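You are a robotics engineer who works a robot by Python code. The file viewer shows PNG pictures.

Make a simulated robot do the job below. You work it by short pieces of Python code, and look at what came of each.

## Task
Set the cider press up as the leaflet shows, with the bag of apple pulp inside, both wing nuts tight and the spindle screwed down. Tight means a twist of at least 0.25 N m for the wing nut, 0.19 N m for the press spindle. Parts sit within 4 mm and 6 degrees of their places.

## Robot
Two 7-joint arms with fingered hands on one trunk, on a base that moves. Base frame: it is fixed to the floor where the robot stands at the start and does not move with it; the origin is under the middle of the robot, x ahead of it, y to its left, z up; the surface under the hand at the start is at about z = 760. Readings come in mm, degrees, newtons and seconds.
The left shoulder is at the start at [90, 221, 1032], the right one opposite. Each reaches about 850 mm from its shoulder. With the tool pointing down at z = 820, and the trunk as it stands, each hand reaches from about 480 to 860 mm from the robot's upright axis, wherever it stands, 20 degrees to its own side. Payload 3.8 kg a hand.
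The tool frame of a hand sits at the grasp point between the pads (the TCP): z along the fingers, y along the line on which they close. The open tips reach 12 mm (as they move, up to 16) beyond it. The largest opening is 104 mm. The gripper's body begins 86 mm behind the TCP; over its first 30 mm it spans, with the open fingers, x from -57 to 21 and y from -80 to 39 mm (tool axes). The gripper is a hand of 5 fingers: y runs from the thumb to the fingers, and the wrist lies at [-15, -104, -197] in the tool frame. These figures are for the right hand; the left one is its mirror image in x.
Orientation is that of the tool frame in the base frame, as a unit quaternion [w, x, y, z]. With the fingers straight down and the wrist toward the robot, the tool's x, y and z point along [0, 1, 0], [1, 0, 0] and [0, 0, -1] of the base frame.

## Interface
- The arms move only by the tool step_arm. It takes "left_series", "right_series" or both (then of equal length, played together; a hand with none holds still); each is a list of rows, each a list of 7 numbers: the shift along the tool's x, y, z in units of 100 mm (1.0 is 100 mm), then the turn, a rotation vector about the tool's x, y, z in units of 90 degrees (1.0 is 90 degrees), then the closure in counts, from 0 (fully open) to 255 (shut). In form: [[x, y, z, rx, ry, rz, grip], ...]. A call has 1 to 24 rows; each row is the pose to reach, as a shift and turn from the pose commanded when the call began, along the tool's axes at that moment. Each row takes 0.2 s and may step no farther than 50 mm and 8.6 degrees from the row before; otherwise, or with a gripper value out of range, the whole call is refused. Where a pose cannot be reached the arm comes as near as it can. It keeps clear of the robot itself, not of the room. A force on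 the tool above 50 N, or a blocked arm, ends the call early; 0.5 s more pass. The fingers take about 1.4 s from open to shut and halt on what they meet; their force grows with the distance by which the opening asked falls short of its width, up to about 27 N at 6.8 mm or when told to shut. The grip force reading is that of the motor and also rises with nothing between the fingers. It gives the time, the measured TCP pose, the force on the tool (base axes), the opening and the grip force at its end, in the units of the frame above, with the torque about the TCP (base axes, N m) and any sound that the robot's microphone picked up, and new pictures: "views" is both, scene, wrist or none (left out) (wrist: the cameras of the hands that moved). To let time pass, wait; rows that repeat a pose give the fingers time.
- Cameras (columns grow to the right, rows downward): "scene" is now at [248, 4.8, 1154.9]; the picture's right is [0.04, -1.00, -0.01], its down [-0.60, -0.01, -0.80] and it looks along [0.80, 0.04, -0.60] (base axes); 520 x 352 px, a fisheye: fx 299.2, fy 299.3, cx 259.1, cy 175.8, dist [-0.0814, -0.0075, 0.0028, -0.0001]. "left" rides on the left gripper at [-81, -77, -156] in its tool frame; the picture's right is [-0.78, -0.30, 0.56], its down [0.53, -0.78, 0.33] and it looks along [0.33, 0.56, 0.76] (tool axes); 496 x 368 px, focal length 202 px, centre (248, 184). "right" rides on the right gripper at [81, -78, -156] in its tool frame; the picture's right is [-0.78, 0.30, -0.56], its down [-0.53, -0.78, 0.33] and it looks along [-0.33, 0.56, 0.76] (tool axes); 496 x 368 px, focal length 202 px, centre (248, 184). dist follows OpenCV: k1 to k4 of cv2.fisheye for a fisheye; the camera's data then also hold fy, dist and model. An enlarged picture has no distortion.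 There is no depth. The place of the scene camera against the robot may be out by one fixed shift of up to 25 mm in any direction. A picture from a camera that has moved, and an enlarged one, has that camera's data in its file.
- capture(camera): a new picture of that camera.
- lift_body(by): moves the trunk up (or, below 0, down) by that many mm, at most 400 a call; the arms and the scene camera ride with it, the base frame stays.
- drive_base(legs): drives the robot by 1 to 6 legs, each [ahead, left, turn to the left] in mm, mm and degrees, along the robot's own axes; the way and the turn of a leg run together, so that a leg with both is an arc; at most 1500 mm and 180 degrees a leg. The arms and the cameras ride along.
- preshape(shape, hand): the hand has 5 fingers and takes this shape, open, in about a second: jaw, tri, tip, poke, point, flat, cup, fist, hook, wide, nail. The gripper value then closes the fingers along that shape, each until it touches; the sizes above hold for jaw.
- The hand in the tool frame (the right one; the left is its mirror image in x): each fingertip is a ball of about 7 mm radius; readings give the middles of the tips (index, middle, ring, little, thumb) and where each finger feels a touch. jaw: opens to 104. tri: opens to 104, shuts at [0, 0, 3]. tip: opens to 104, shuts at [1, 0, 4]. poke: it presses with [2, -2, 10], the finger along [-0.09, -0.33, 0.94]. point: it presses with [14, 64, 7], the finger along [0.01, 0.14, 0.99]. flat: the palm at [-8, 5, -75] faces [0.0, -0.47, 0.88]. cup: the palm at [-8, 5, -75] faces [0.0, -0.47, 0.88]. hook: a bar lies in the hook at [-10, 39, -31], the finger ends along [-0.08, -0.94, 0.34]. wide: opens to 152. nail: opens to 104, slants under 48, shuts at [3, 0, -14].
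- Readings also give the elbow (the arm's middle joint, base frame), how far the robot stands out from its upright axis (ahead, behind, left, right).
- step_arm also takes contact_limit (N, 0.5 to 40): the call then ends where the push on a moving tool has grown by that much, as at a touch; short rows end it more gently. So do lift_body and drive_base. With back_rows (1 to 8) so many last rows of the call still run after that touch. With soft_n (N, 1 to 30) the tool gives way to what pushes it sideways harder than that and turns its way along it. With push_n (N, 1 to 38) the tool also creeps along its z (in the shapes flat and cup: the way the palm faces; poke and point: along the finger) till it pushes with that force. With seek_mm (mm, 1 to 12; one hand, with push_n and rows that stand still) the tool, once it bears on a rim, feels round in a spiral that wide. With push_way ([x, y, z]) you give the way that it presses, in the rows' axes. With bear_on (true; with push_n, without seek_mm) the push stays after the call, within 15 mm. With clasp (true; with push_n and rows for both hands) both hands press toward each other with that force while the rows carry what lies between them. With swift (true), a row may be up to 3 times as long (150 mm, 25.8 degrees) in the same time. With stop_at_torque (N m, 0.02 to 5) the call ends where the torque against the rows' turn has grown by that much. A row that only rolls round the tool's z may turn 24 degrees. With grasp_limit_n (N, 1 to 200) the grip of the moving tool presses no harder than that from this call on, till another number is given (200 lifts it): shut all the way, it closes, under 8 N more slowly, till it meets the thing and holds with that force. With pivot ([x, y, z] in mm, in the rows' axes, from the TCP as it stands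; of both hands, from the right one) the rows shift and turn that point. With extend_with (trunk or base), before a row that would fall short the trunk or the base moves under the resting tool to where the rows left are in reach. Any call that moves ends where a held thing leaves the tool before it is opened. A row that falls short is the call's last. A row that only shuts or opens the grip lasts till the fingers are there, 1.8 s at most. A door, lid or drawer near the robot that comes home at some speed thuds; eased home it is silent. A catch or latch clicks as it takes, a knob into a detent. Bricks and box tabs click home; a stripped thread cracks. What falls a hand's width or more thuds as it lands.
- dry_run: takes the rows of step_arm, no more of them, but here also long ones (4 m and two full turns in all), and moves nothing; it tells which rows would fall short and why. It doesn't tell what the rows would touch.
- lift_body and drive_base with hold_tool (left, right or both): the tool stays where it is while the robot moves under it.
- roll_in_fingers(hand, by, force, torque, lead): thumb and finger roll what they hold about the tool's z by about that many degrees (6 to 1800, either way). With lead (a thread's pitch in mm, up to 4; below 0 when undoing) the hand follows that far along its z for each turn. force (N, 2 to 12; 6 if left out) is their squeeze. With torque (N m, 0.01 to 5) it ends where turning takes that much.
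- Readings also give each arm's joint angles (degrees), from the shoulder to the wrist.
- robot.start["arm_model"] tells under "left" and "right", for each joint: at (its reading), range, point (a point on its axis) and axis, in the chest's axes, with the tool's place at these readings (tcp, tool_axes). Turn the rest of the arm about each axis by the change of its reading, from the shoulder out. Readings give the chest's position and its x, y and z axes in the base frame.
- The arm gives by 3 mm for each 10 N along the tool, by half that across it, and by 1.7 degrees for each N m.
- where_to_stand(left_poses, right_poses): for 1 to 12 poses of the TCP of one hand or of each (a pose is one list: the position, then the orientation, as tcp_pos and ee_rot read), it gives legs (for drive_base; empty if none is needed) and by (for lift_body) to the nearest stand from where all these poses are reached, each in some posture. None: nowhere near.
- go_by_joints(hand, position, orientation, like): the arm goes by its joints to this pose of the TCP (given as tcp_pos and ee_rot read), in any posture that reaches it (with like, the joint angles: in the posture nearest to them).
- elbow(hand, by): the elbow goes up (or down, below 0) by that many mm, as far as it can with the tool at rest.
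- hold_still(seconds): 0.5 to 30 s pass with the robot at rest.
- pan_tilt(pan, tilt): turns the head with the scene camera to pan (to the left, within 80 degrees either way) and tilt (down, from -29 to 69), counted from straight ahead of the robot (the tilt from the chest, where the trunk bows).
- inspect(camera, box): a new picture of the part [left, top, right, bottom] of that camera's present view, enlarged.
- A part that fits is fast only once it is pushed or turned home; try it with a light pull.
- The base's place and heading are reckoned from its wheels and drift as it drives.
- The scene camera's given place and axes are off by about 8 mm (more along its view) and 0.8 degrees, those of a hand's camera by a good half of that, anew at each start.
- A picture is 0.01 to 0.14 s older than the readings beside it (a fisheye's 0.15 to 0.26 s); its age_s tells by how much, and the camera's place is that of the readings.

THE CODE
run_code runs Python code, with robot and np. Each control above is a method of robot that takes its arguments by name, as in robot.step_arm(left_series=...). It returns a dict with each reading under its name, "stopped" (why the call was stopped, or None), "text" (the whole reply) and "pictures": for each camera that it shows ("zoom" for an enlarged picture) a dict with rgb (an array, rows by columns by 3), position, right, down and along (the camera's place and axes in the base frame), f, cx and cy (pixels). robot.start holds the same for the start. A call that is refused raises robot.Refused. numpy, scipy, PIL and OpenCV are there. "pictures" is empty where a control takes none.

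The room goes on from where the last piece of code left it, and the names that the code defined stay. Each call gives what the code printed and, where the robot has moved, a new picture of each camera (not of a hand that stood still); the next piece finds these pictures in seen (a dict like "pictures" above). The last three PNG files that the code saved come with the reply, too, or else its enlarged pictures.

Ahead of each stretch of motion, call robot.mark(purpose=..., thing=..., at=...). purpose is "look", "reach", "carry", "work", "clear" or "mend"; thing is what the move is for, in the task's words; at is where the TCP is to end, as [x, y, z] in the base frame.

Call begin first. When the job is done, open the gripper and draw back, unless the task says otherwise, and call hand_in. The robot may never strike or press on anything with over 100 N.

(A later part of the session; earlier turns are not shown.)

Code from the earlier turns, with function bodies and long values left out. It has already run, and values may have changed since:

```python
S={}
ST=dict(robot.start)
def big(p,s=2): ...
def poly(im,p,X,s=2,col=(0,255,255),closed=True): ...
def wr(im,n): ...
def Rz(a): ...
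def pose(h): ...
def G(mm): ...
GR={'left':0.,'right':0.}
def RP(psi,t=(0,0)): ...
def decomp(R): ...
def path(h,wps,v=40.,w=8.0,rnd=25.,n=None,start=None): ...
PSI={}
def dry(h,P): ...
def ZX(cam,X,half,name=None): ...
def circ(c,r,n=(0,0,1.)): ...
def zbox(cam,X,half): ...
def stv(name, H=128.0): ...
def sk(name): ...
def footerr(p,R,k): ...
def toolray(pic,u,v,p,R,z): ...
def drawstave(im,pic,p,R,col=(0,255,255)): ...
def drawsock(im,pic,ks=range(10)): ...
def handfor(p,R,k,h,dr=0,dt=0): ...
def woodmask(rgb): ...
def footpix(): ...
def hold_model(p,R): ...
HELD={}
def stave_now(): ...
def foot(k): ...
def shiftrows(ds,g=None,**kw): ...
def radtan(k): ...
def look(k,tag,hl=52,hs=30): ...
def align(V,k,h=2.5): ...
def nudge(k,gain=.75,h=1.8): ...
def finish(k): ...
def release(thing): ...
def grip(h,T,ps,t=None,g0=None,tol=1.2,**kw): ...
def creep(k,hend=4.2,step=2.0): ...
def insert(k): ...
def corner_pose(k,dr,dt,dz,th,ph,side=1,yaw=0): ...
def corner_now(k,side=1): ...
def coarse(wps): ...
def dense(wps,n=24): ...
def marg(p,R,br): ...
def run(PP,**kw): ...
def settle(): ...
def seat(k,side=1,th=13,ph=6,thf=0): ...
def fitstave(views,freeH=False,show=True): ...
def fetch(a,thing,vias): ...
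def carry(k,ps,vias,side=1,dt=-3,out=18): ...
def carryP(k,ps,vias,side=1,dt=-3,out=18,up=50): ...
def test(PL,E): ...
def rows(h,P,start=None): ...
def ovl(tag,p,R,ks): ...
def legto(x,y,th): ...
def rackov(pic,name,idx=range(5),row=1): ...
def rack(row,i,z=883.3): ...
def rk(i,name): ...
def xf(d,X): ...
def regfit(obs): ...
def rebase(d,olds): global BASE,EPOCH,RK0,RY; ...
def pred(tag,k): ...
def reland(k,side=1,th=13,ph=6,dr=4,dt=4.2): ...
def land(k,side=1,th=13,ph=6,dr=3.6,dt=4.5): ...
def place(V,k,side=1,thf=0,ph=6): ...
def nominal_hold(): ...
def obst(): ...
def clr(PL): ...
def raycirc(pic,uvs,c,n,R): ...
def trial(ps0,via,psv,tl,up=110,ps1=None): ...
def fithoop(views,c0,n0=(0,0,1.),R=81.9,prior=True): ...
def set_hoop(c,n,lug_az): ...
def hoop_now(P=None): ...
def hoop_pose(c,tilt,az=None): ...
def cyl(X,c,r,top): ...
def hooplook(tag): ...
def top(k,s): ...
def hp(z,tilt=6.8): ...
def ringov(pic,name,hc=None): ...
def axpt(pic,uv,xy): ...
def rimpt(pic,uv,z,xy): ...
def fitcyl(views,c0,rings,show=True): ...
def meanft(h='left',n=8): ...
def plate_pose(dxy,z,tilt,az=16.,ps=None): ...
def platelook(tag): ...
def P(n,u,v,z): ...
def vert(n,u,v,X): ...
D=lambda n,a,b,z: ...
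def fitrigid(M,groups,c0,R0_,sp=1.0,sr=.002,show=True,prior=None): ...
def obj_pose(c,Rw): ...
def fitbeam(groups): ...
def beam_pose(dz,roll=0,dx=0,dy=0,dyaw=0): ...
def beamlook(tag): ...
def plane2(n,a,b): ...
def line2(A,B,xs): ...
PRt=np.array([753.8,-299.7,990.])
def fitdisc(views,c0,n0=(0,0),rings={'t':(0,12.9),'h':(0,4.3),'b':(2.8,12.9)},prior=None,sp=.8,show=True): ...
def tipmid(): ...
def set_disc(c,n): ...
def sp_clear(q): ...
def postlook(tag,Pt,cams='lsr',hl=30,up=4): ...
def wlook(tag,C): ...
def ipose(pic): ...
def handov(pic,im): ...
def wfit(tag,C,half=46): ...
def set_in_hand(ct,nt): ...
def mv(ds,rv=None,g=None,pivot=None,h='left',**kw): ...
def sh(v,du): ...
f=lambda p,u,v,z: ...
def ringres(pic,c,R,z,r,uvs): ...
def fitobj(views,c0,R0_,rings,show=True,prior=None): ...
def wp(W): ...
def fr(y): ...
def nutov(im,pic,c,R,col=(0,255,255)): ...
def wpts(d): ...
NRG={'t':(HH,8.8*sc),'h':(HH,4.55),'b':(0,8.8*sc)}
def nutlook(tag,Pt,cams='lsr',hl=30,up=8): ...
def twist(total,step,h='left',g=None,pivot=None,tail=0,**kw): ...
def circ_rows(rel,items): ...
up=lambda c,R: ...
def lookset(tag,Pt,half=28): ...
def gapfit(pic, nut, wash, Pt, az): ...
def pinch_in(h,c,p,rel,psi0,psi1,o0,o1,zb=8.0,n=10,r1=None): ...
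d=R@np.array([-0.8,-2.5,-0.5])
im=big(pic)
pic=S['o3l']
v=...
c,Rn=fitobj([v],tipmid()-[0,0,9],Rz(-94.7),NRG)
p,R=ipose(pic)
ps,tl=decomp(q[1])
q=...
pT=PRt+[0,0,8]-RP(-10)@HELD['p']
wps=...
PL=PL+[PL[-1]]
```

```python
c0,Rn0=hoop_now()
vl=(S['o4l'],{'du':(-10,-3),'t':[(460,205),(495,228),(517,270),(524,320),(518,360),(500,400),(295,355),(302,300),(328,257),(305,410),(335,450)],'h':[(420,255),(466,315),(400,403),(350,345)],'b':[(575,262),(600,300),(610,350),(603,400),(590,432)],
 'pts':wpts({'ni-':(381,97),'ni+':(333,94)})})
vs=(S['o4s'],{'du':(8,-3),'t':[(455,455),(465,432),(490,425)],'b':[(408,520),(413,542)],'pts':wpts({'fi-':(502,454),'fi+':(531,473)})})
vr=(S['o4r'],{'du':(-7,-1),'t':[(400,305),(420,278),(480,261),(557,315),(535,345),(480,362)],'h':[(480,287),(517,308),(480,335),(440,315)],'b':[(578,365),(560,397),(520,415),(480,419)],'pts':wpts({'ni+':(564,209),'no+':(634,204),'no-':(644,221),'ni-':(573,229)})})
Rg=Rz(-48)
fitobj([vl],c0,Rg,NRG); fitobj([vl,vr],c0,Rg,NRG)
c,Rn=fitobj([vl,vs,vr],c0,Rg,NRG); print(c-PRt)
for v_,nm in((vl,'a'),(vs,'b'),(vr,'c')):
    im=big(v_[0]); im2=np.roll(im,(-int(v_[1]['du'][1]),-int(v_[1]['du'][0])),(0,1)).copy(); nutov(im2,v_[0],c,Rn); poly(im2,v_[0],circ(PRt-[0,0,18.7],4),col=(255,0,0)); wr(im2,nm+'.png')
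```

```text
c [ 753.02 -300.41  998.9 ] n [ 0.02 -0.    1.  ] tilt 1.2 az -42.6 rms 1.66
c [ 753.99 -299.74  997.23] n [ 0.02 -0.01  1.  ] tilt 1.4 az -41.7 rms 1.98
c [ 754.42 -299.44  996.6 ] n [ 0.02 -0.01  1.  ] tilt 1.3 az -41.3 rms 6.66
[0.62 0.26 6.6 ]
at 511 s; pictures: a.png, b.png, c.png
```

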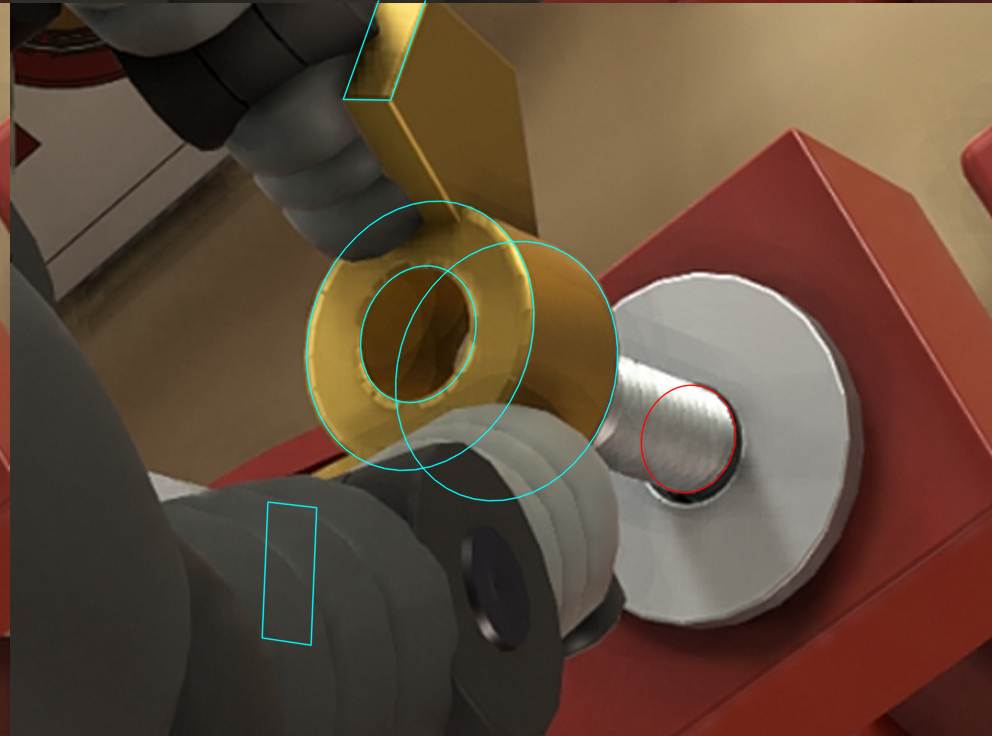

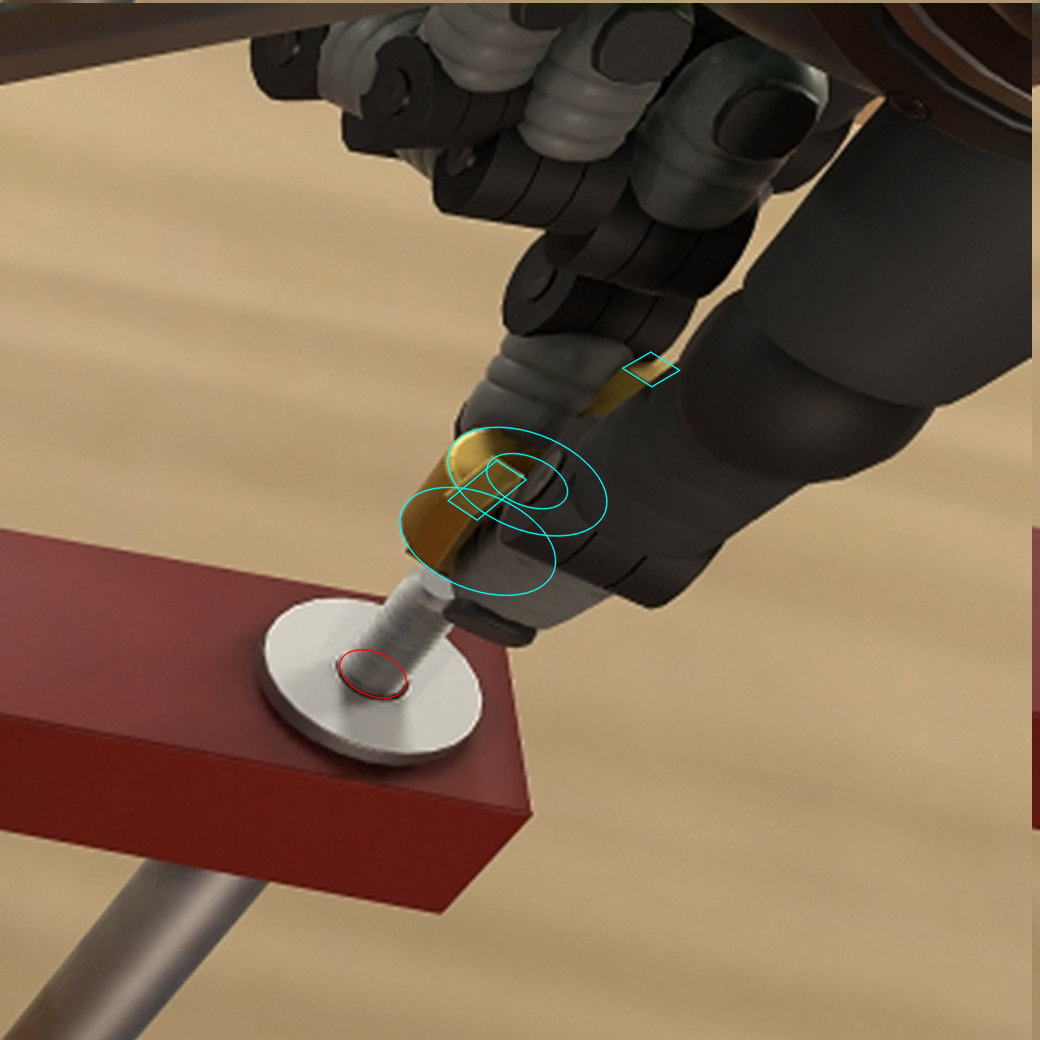

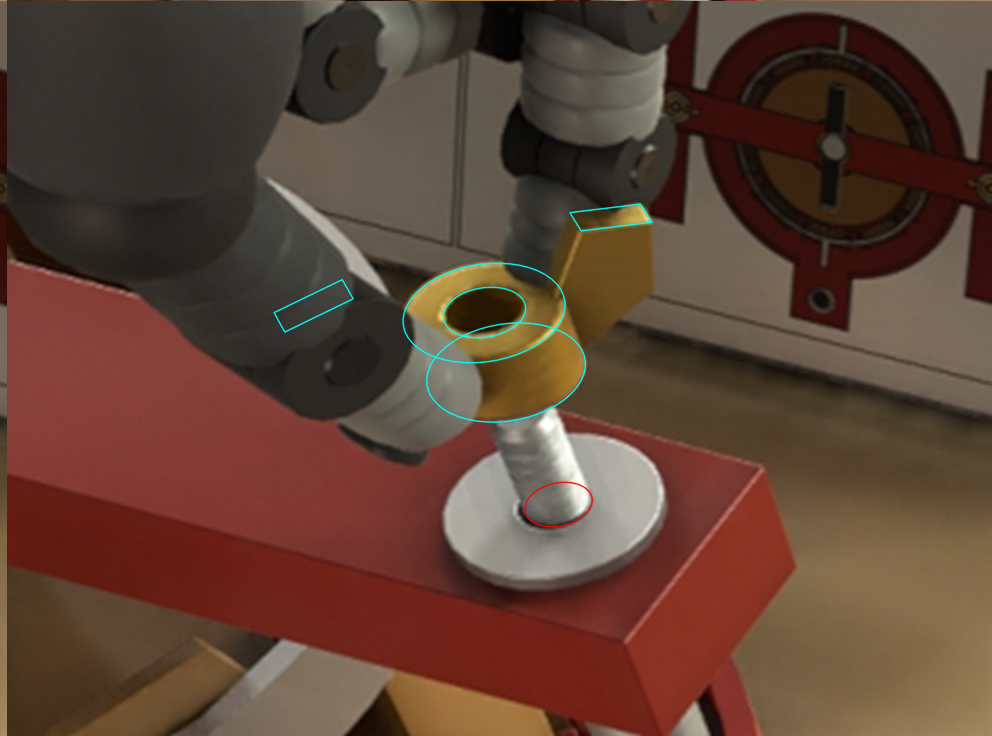

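```python
zs=(1.8,3.6,5,6.2,7.4,8.6,10,12,14,16,18,19.5,20.5)
mv([np.array([-0.3,-0.05,-z]) for z in zs],contact_limit=2.5)
print(hoop_now()[0])
nutlook('o5',PRt,cams='lr',up=2,hl=34)
```

```text
left t 513.9 p [ 752.2 -299.1  989.8] psi -10.0 tilt [-0.03 -0.32] F [-0.3, -0.6, 2.3] T [-0.04, -0.01, -0.01] open 12.8 gf 8.6 q [53.6, -1.2, -60.9, 81.2, 11.0, -92.1, 64.2] stop: None
    left_touch: [[-0.3, 10.1, 4.3], -, -, -, [-1.6, -7.3, 2.8]] | left joints allow a turn about the tool's z of: [120.0, -50.0] | stops so far: 1
[ 752.49 -299.32  977.57]
at 514 s; pictures: scene, left, a.png, b.png
```

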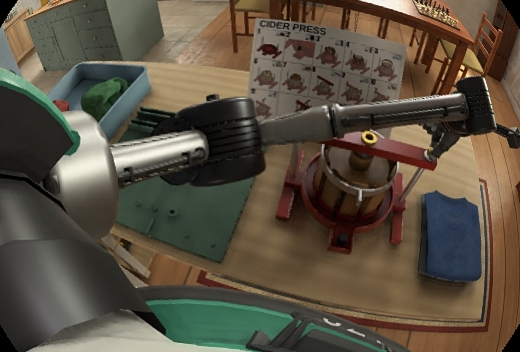

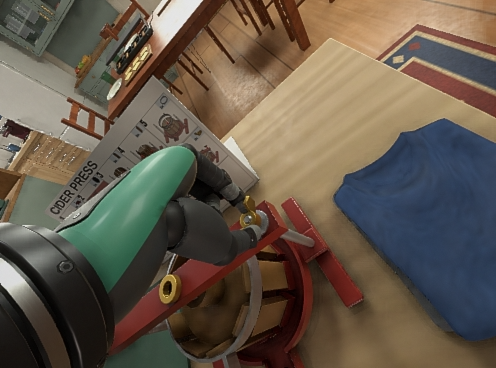

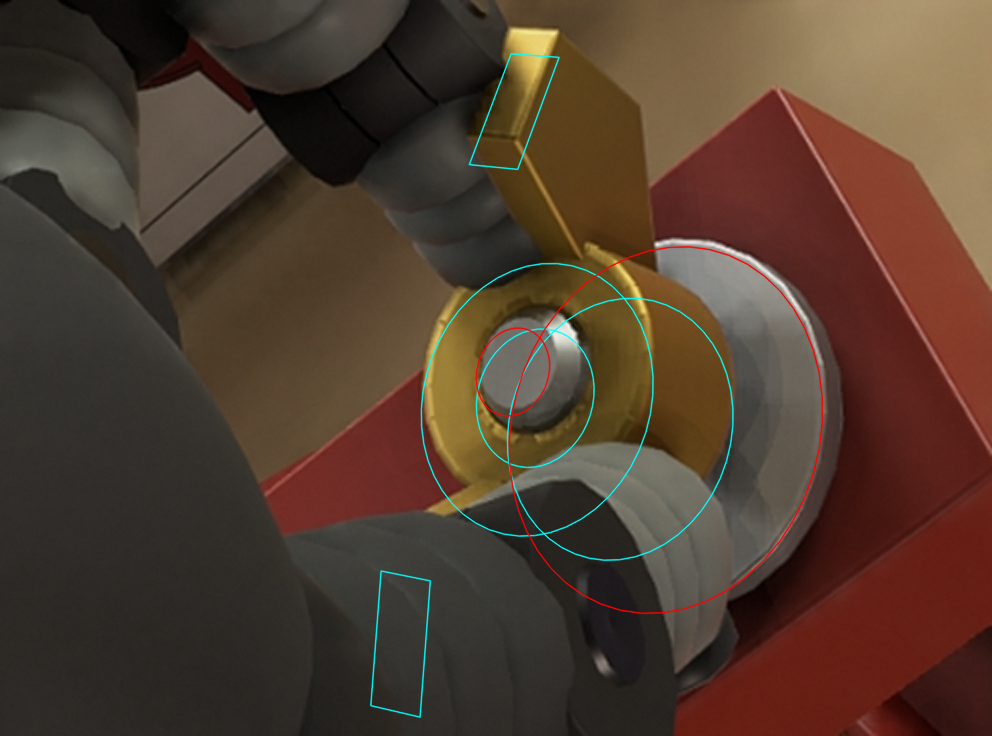

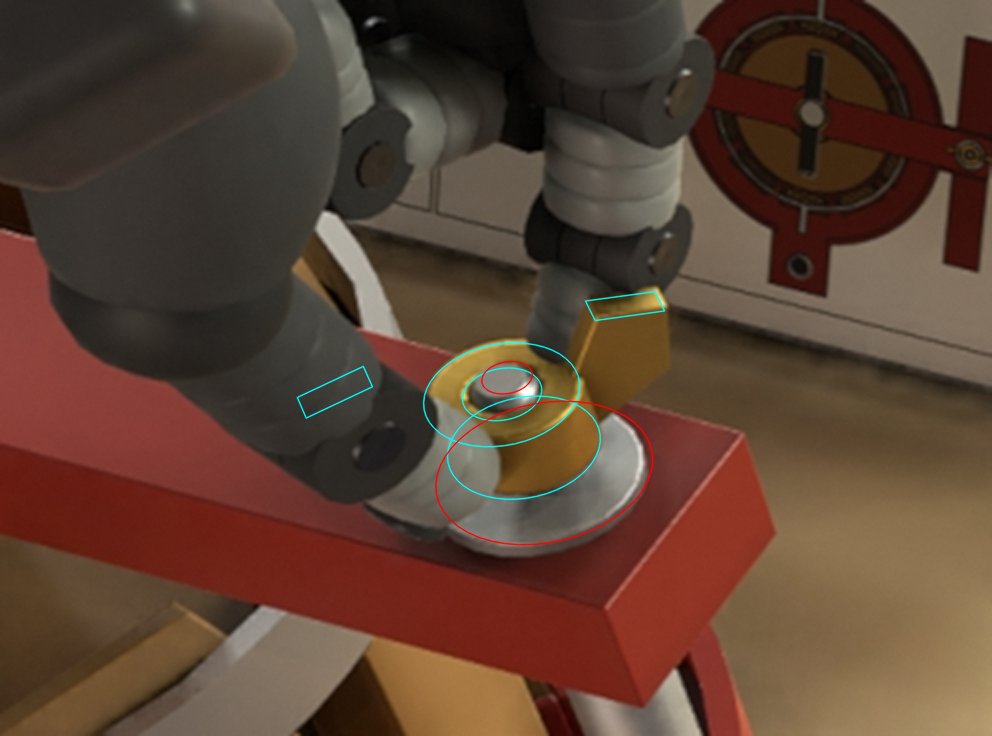

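```python
robot.mark(purpose='work',thing='wing nut',at=[754,-300,988])
r=twist(100,10,pivot=[0.0,0.6,0],push_n=2.5,stop_at_torque=0.15); PSI['left']=-110.
print(ST['left_fingertips'])
pic=ZX('left',PRt+[0,0,-4],36); S['o6l']=pic; wr(big(pic),'a.png')
S['o6r']=ZX('right',PRt+[0,0,-6],22); wr(big(S['o6r']),'b.png')
```

```text
left t 516.4 p [ 752.6 -298.   989.4] psi -110.2 tilt [-0.25 -0.07] F [3.2, -0.1, 1.4] T [0.01, 0.02, 0.08] open 10.9 gf 7.8 q [62.9, 2.5, -54.2, 57.7, 76.9, -76.7, -54.0] stop: None
    left_touch: [[-2.3, 10.4, 3.4], -, -, -, [0.2, -7.7, 2.5]] | left joints allow a turn about the tool's z of: [20.0, -150.0] | stops so far: 1
[[-1.4, 12.5, 4.5], [8.8, -2.2, -57.7], [24.7, -4.1, -64.8], [35.9, -5.7, -69.7], [-0.3, -13.5, 3.0]]
at 516 s; pictures: scene, left, a.png, b.png
```

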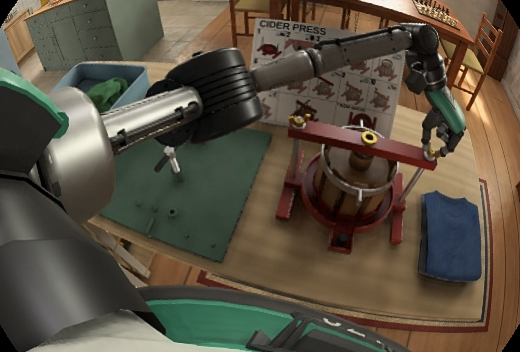

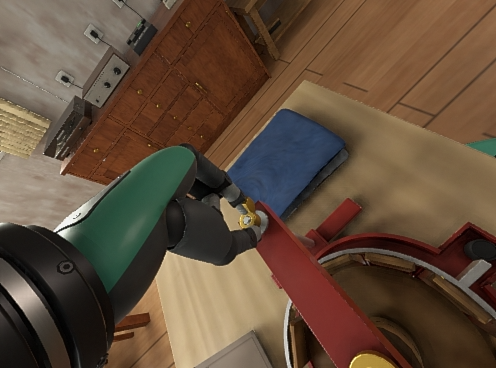

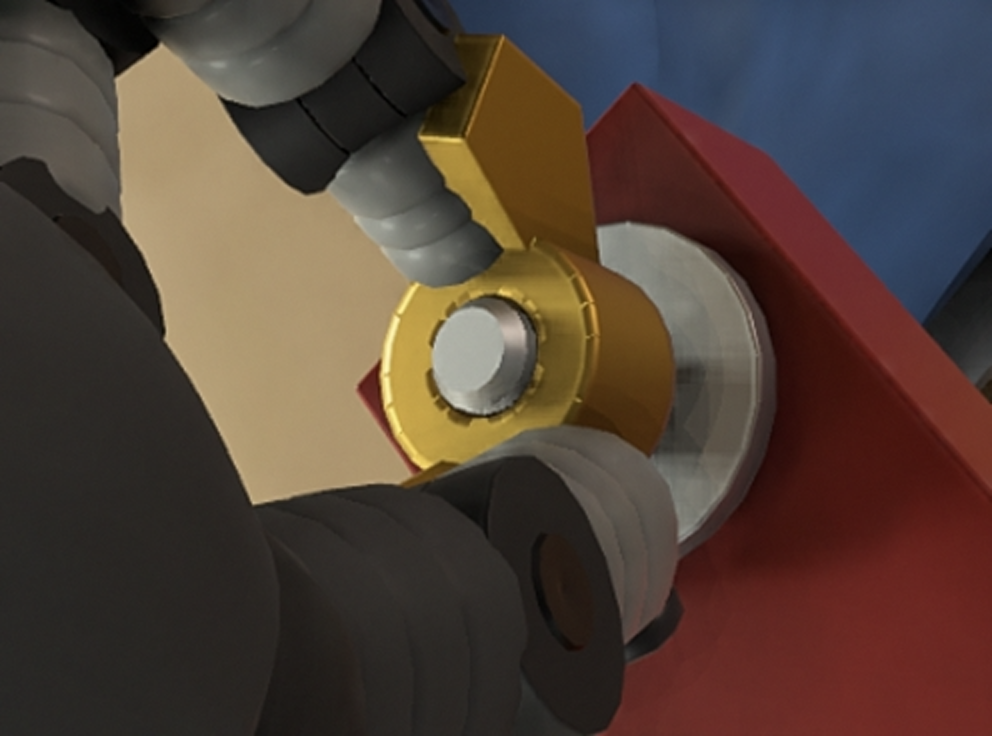

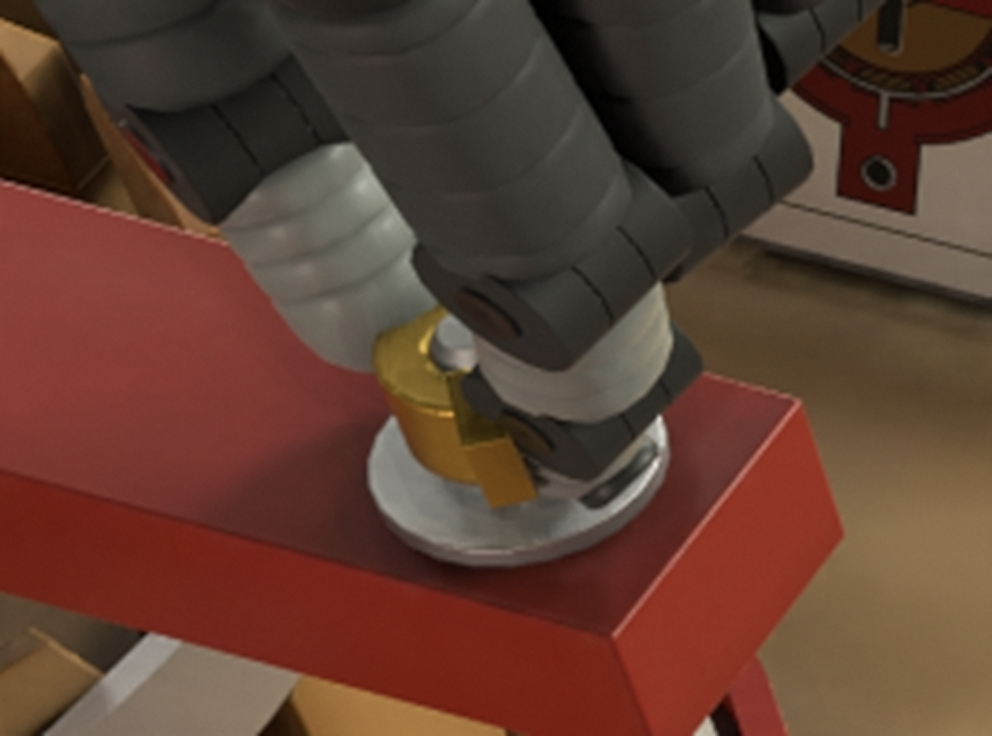

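```python
pic=S['o6l']
v=(pic,{'t':[(535,238),(570,260),(593,300),(599,350),(588,400),(572,422),(381,375),(388,325),(413,284),(392,430),(422,468)],'b':[(640,285),(666,320),(675,370),(667,420),(650,455)],
 'pts':wpts({'no+':(455,36),'no-':(503,36),'ni-':(466,141),'ni+':(419,137)})})
c,Rn=fitobj([v],PRt-[0,0,12],Rz(-142),NRG,prior=up)
w=fitdisc([(pic,{'t':[(600,226),(660,228),(715,260),(750,315),(762,375),(755,440),(725,500),(682,545)]})],PRt-[0,0,18.7],prior=lambda c_,n:[(c_[0]-c[0])*5,(c_[1]-c[1])*5,n[0]*300,n[1]*300])
print('gap',c[2]-w[0][2])
p,R=ipose(pic); print('nut in tool',R.T@(c-p),p)
BALL=np.array([0.3,45.2,4.4])
# unloaded hand pose: the side load of 3 N bends the arm by about 0.5 mm
ball=p+R@BALL-np.array([0.5,0,0]); rel=ball-c; a0=np.degrees(np.arctan2(rel[1],rel[0])); print('ball rel',rel,a0)
```

```text
c [ 753.57 -300.44  976.22] n [-0.    0.01  1.  ] tilt 0.7 az -143.2 rms 1.59
centre [ 753.54 -300.41  972.1 ] n [0. 0. 1.] tilt 0.0 rms 0.41
gap 4.115180823011428
nut in tool [ 0.59  1.51 12.72] [ 753.57 -298.77  988.93]
ball rel [-15.81 -40.88   8.5 ] -111.15072029540624
at 516 s; pictures: none, as the robot has not moved
```

```python
assert 40<np.hypot(*rel[:2])<48 and 7<rel[2]<10
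g=float(G(76)); mv([np.zeros(3)],g=g,grasp_limit_n=20)
print(ST['left_fingertips'])
items=[(a0+3,30,13),(a0+2,20,15)]+[(a0+2-36*i,18,15.2-0.125*i) for i in range(1,23)]
ds=circ_rows(rel,items); rv=[np.array([0,0,3.4*max(0,i-1)]) for i in range(len(ds))]
r=mv(ds,rv=rv,pivot=BALL,contact_limit=7.5)
REL=rel+ds[-1]; AEND=items[-1][0]; print(AEND,REL); PSI['left']=-110+rv[-1][2]
lookset('o7',PRt)
```

```text
left t 518.1 p [ 752.2 -298.9  987.3] psi -109.9 tilt [-0.11  0.02] F [0.1, -0.4, -0.5] T [-0.03, -0.04, 0.0] open 73.3 gf 0.1 q [62.8, 2.4, -54.3, 57.8, 76.6, -76.5, -53.7] stop: None
    left_mean force: [0.98, 0.18, 0.56] | right_mean force: [0.17, -0.13, -0.2] | left joints allow a turn about the tool's z of: [20.0, -150.0] | stops so far: 1
[[-0.2, 44.6, 3.9], [8.2, -2.8, -48.1], [25.4, -7.0, -56.1], [35.9, -7.2, -61.8], [0.5, -45.6, 2.3]]
left t 529.7 p [ 698.5 -276.5  991.3] psi -35.2 tilt [-0.26 -0.  ] F [2.2, -2.5, 0.0] T [0.0, -0.01, -0.06] open 72.3 gf 0.1 q [47.2, 10.0, -60.1, 100.8, 19.4, -86.2, 45.2] stop: None
    left_touch: [[3.8, 42.0, 4.1], -, -, -, -] | left joints allow a turn about the tool's z of: [140.0, -60.0] | stops so far: 1
-901.1507202954062 [-18.     0.36  12.45]
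at 530 s; pictures: scene, left, a.png, b.png, c.png
```

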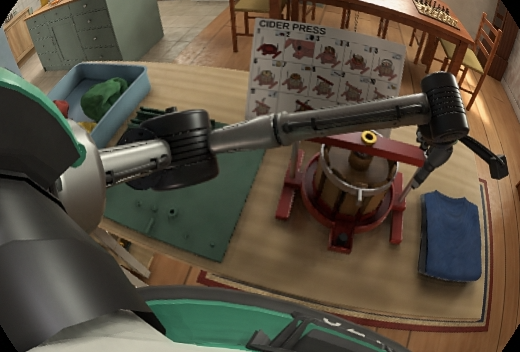

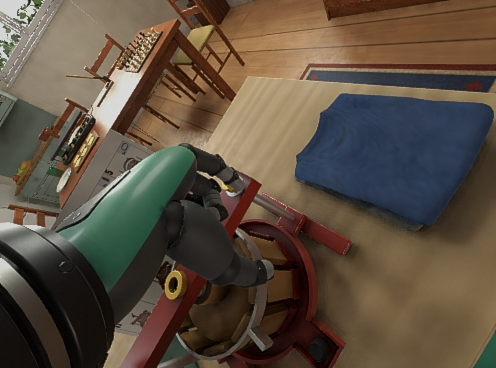

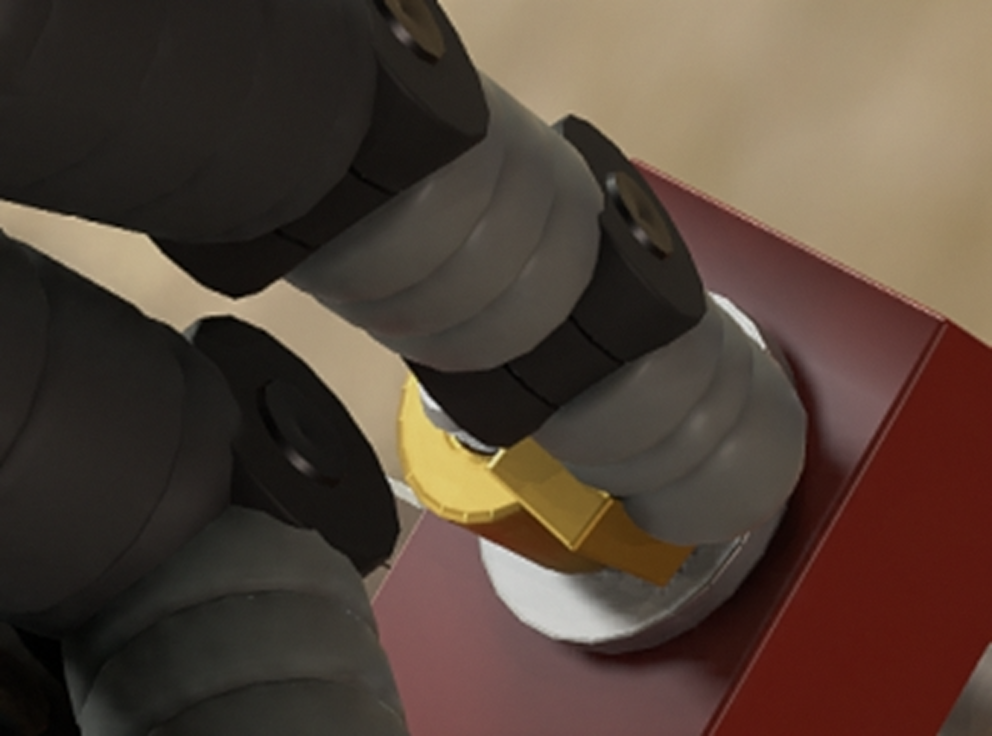

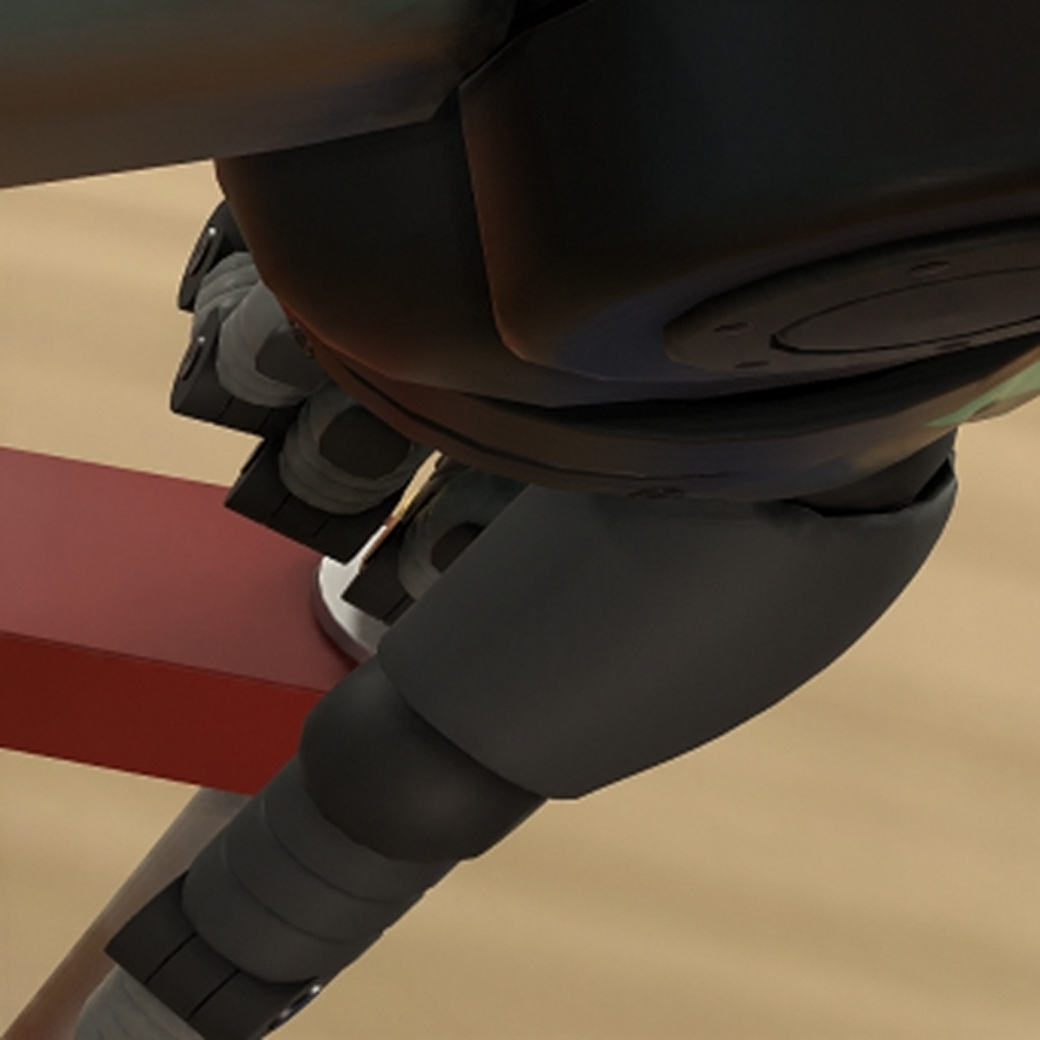

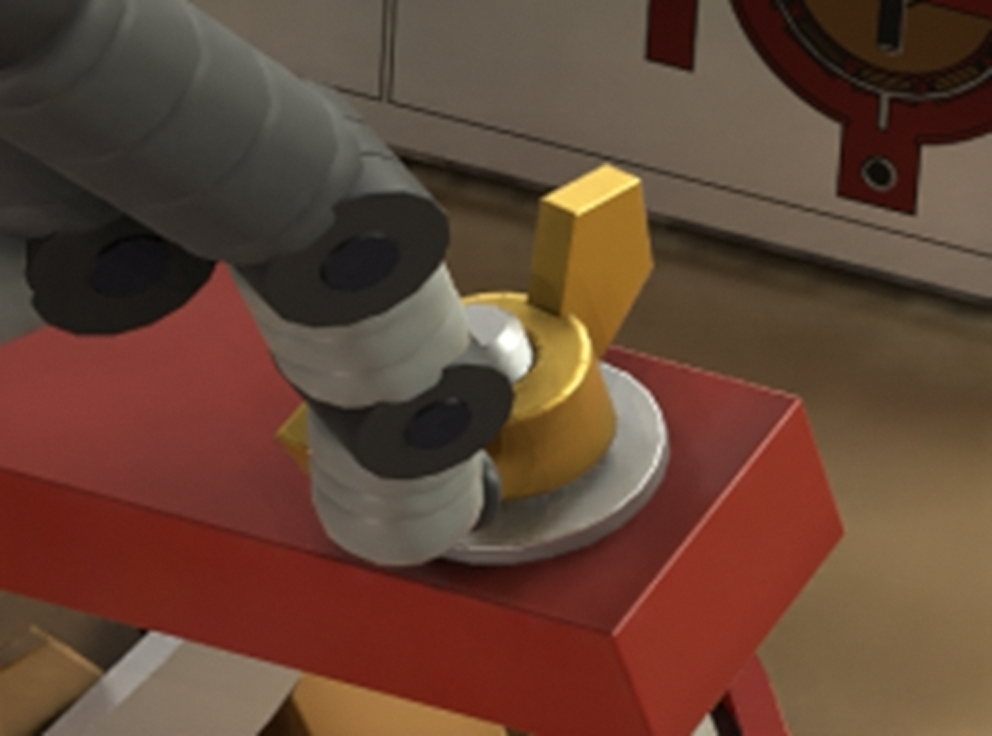

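```python
items=[(AEND-30*i,18,REL[2]-0.1*i) for i in range(1,24)]
ds=circ_rows(REL,items); rv=[np.array([0,0,min(52,2.7*(i+1))]) for i in range(len(ds))]
r=mv(ds,rv=rv,pivot=BALL,contact_limit=5)
print(ST['left_fingertips'])
lookset('o8',PRt,half=34)
```

```text
left t 537.6 p [ 729.6 -313.3  989.7] psi 15.4 tilt [-0.09  0.64] F [1.1, 2.4, 0.6] T [0.01, -0.03, 0.05] open 75.8 gf 0.1 q [64.7, -10.0, -73.5, 68.3, 19.6, -104.4, 94.7] stop: stopped in row 20 (left hand): the force on the tool changed by as much as was asked; the commanded pose now lies on the row's line, as far along as the tool got
    left_touch: [[-5.6, 42.8, 0.3], -, -, -, -] | left joints allow a turn about the tool's z of: [150.0, -30.0] | stops so far: 1 | stopped in row 20 (left hand): the force on the tool changed by as much as was asked; the commanded pose now lies on the row's line, as far along as the tool got
[[-0.9, 45.8, 3.7], [8.2, -2.8, -48.1], [24.7, -7.8, -54.6], [35.9, -7.2, -61.8], [0.5, -45.6, 2.3]]
at 538 s; pictures: scene, left, a.png, b.png, c.png
```

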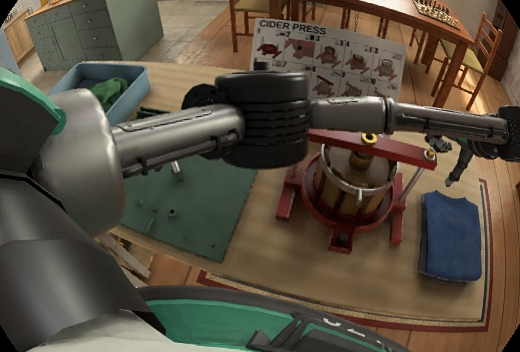

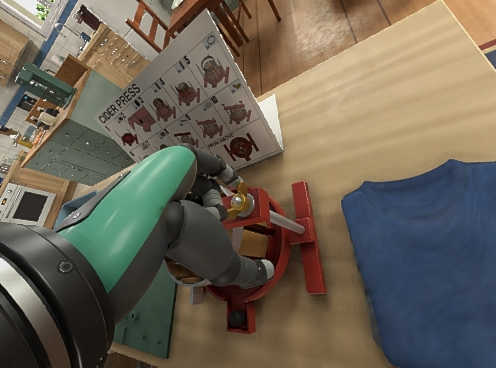

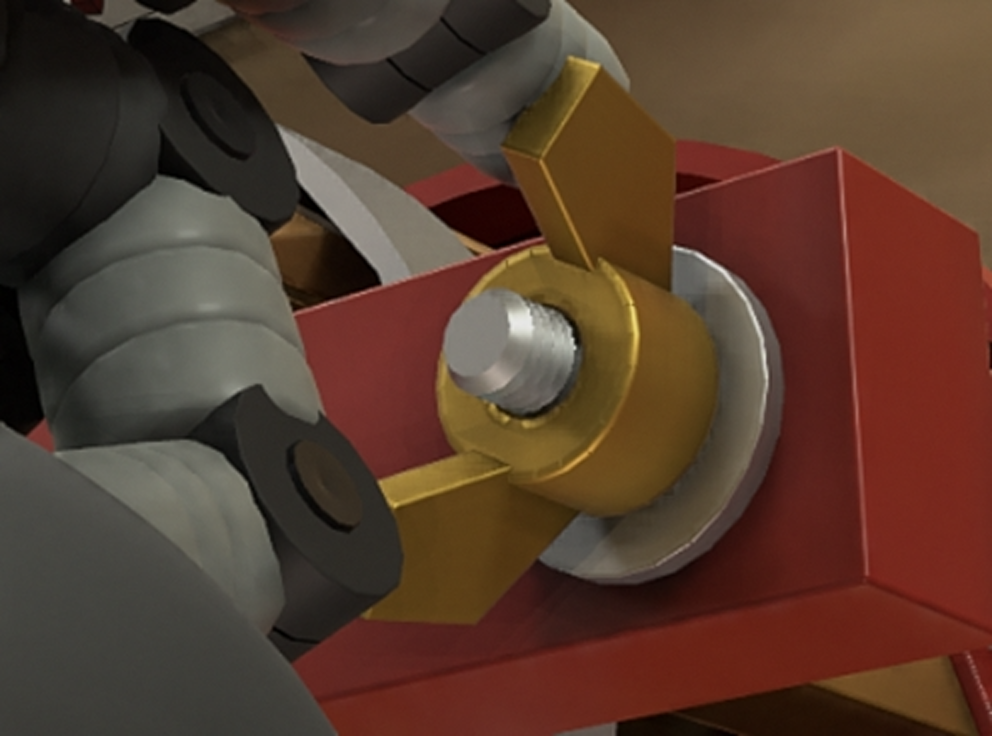

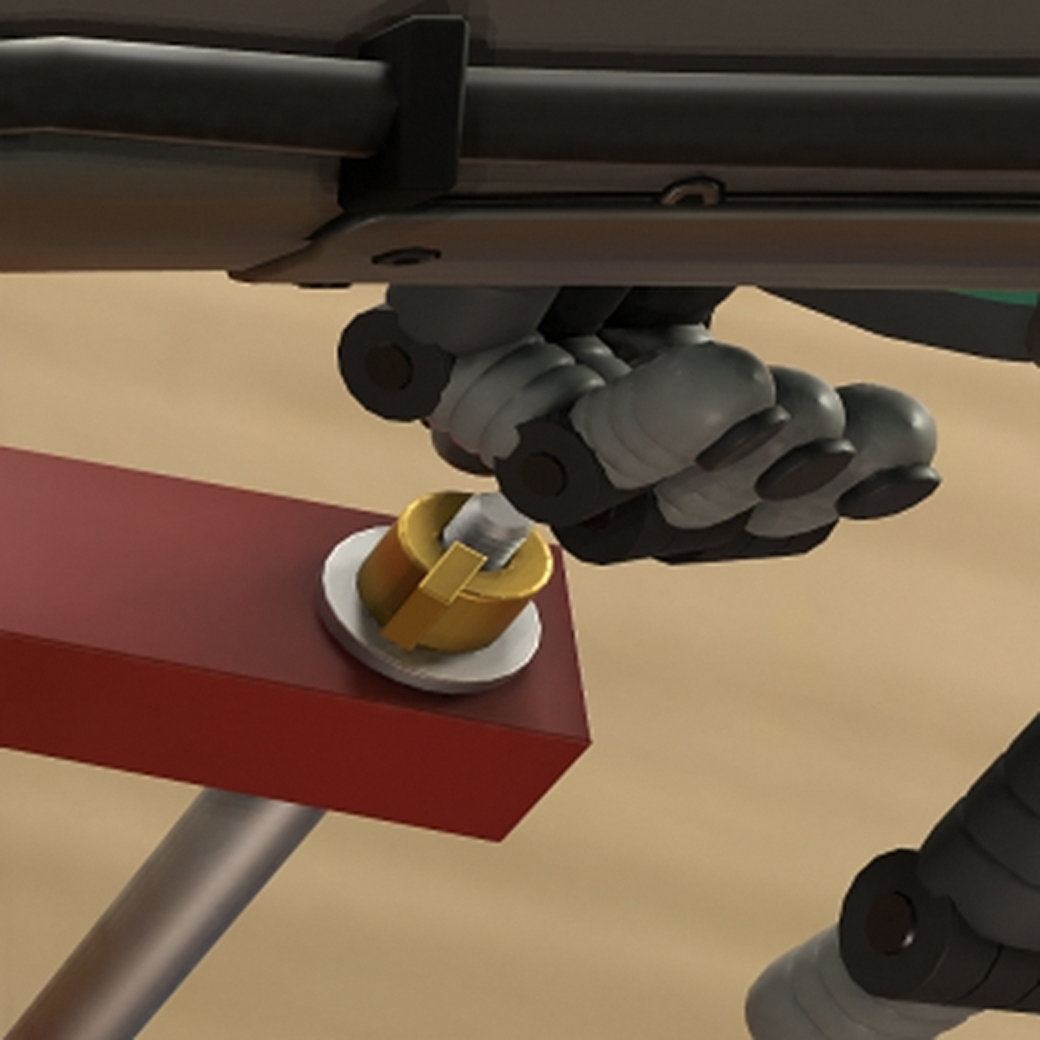

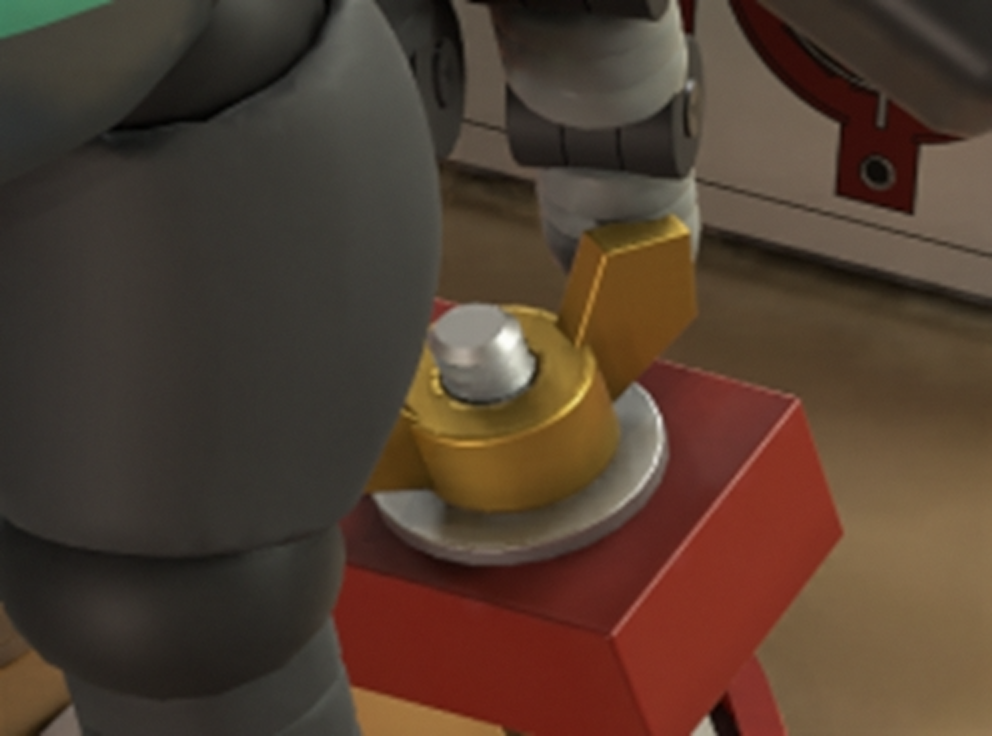

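```python
pic=S['o8l']
v=(pic,{'t':[(545,246),(605,262),(630,300),(639,345),(628,400),(600,447),(560,477),(525,485),(437,395),(443,345),(470,292),(505,260),(455,452)],'b':[(700,318),(718,365),(712,420),(685,478),(645,510),(605,517)],
 'pts':wpts({'no+':(570,57),'no-':(601,66),'ni-':(541,158),'ni+':(503,146),'fi-':(393,509)})})
c,Rn=fitobj([v],PRt-[0,0,18],Rz(-28),NRG,prior=up)
w=fitdisc([(pic,{'t':[(680,249),(725,272),(757,320),(768,380),(760,440),(730,500),(690,545),(630,578),(580,578),(542,560)]})],PRt-[0,0,18.7],prior=lambda c_,n:[(c_[0]-c[0])*5,(c_[1]-c[1])*5,n[0]*300,n[1]*300])
print('gap',c[2]-w[0][2])
p,R=ipose(pic); print('nut in tool',R.T@(c-p),p,pose('left')[0]); rel=p+R@BALL-c; print(rel,np.hypot(*rel[:2]),np.degrees(np.arctan2(rel[1],rel[0])))
```

```text
c [ 754.28 -301.39  973.14] n [-0.01 -0.01  1.  ] tilt 0.7 az -32.6 rms 1.89
centre [ 754.26 -301.37  972.36] n [-0.  0.  1.] tilt 0.0 rms 0.32
gap 0.7752995335740707
nut in tool [ 6.9  27.98 17.12] [ 729.15 -315.65  990.13] [ 729.6 -313.3  989.7]
[18.37 -1.95 12.67] 18.47331764677691 -6.0455947269324835
at 538 s; pictures: none, as the robot has not moved
```

```python
ds,rv,gs=pinch_in('left',c,p,rel,15.4,6,76,24,zb=12.5,n=6)
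mv(ds+[ds[-1]],rv=rv+[rv[-1]],g=gs+[gs[-1]]); PSI['left']=6.
print(ST['left_fingertips'])
pic=ZX('left',PRt+[0,0,-6],34); S['o9l']=pic; im=big(pic); q=handov(pic,im); poly(im,pic,np.array(q),col=(255,255,0),closed=False); wr(im,'a.png')
```

```text
1 [4.4 3.8 0.2] 14 thumb r 64 az -161
2 [9.  7.5 0.2] 12 thumb r 54 az -164
3 [13.2 10.   0.1] 11 thumb r 45 az -167
4 [17.4 11.6  0.1] 9 thumb r 36 az -169
5 [21.5 12.9  0.1] 8 thumb r 28 az -171
6 [25.8 14.   0. ] 6 thumb r 19 az -173
left t 539.4 p [ 752.7 -299.4  991.2] psi 5.9 tilt [-0.28  0.72] F [0.0, -0.5, 2.0] T [0.0, 0.02, 0.03] open 18.5 gf 0.5 q [72.5, -1.8, -82.3, 73.7, 31.9, -95.2, 92.0] stop: None
    left_touch: [[-6.4, 8.9, 1.4], -, -, -, [2.5, -9.1, 4.1]] | left joints allow a turn about the tool's z of: [140.0, -40.0] | stops so far: 1
[[-1.4, 10.0, 1.5], [8.1, -2.9, -55.6], [25.2, -6.7, -63.7], [36.7, -7.4, -67.6], [-1.9, -8.5, -0.4]]
at 539 s; pictures: scene, left, a.png
```

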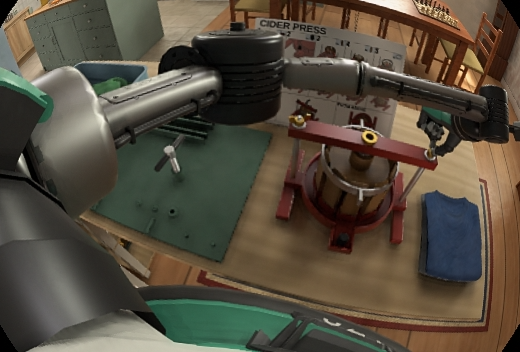

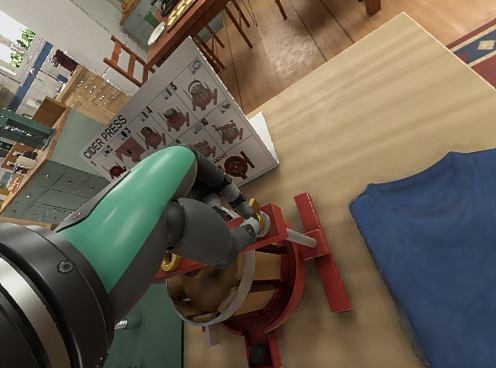

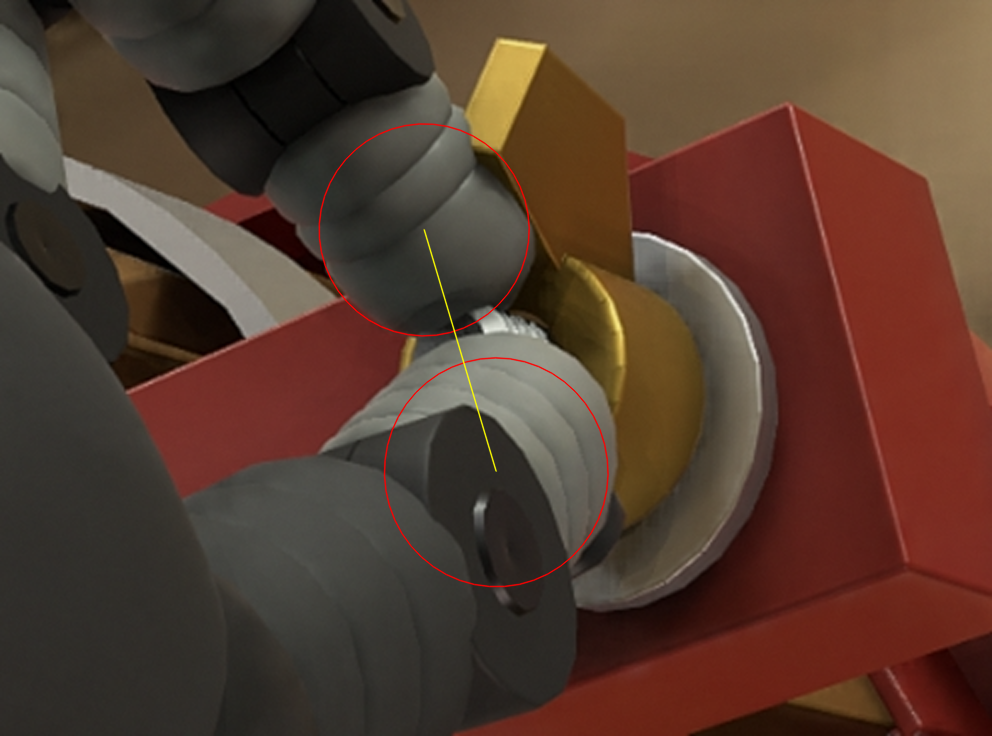

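```python
robot.mark(purpose='mend',thing='wing nut',at=[753,-300,990])
mv([np.zeros(3)]*2,g=[float(G(36)),float(G(24))])
print(ST['left_fingertips'])
pic=ZX('left',PRt+[0,0,-6],34); S['o10l']=pic; im=big(pic); q=handov(pic,im); poly(im,pic,np.array(q),col=(255,255,0),closed=False); wr(im,'a.png')
```

```text
left t 541.6 p [ 751.8 -299.7  989.5] psi 5.8 tilt [-0.2  0.8] F [-0.3, 0.6, -0.6] T [0.01, 0.0, 0.0] open 20.0 gf 0.1 q [72.4, -1.7, -82.3, 73.8, 31.9, -95.0, 91.9] stop: None
    left_mean force: [-4.82, 1.55, 1.94] | right_mean force: [0.17, -0.02, -0.07] | left joints allow a turn about the tool's z of: [140.0, -40.0] | stops so far: 1
[[-0.3, 24.2, 4.1], [8.3, -4.3, -47.2], [24.9, -6.1, -55.8], [36.5, -7.5, -61.6], [-0.1, -25.5, 4.6]]
at 542 s; pictures: scene, a.png
```

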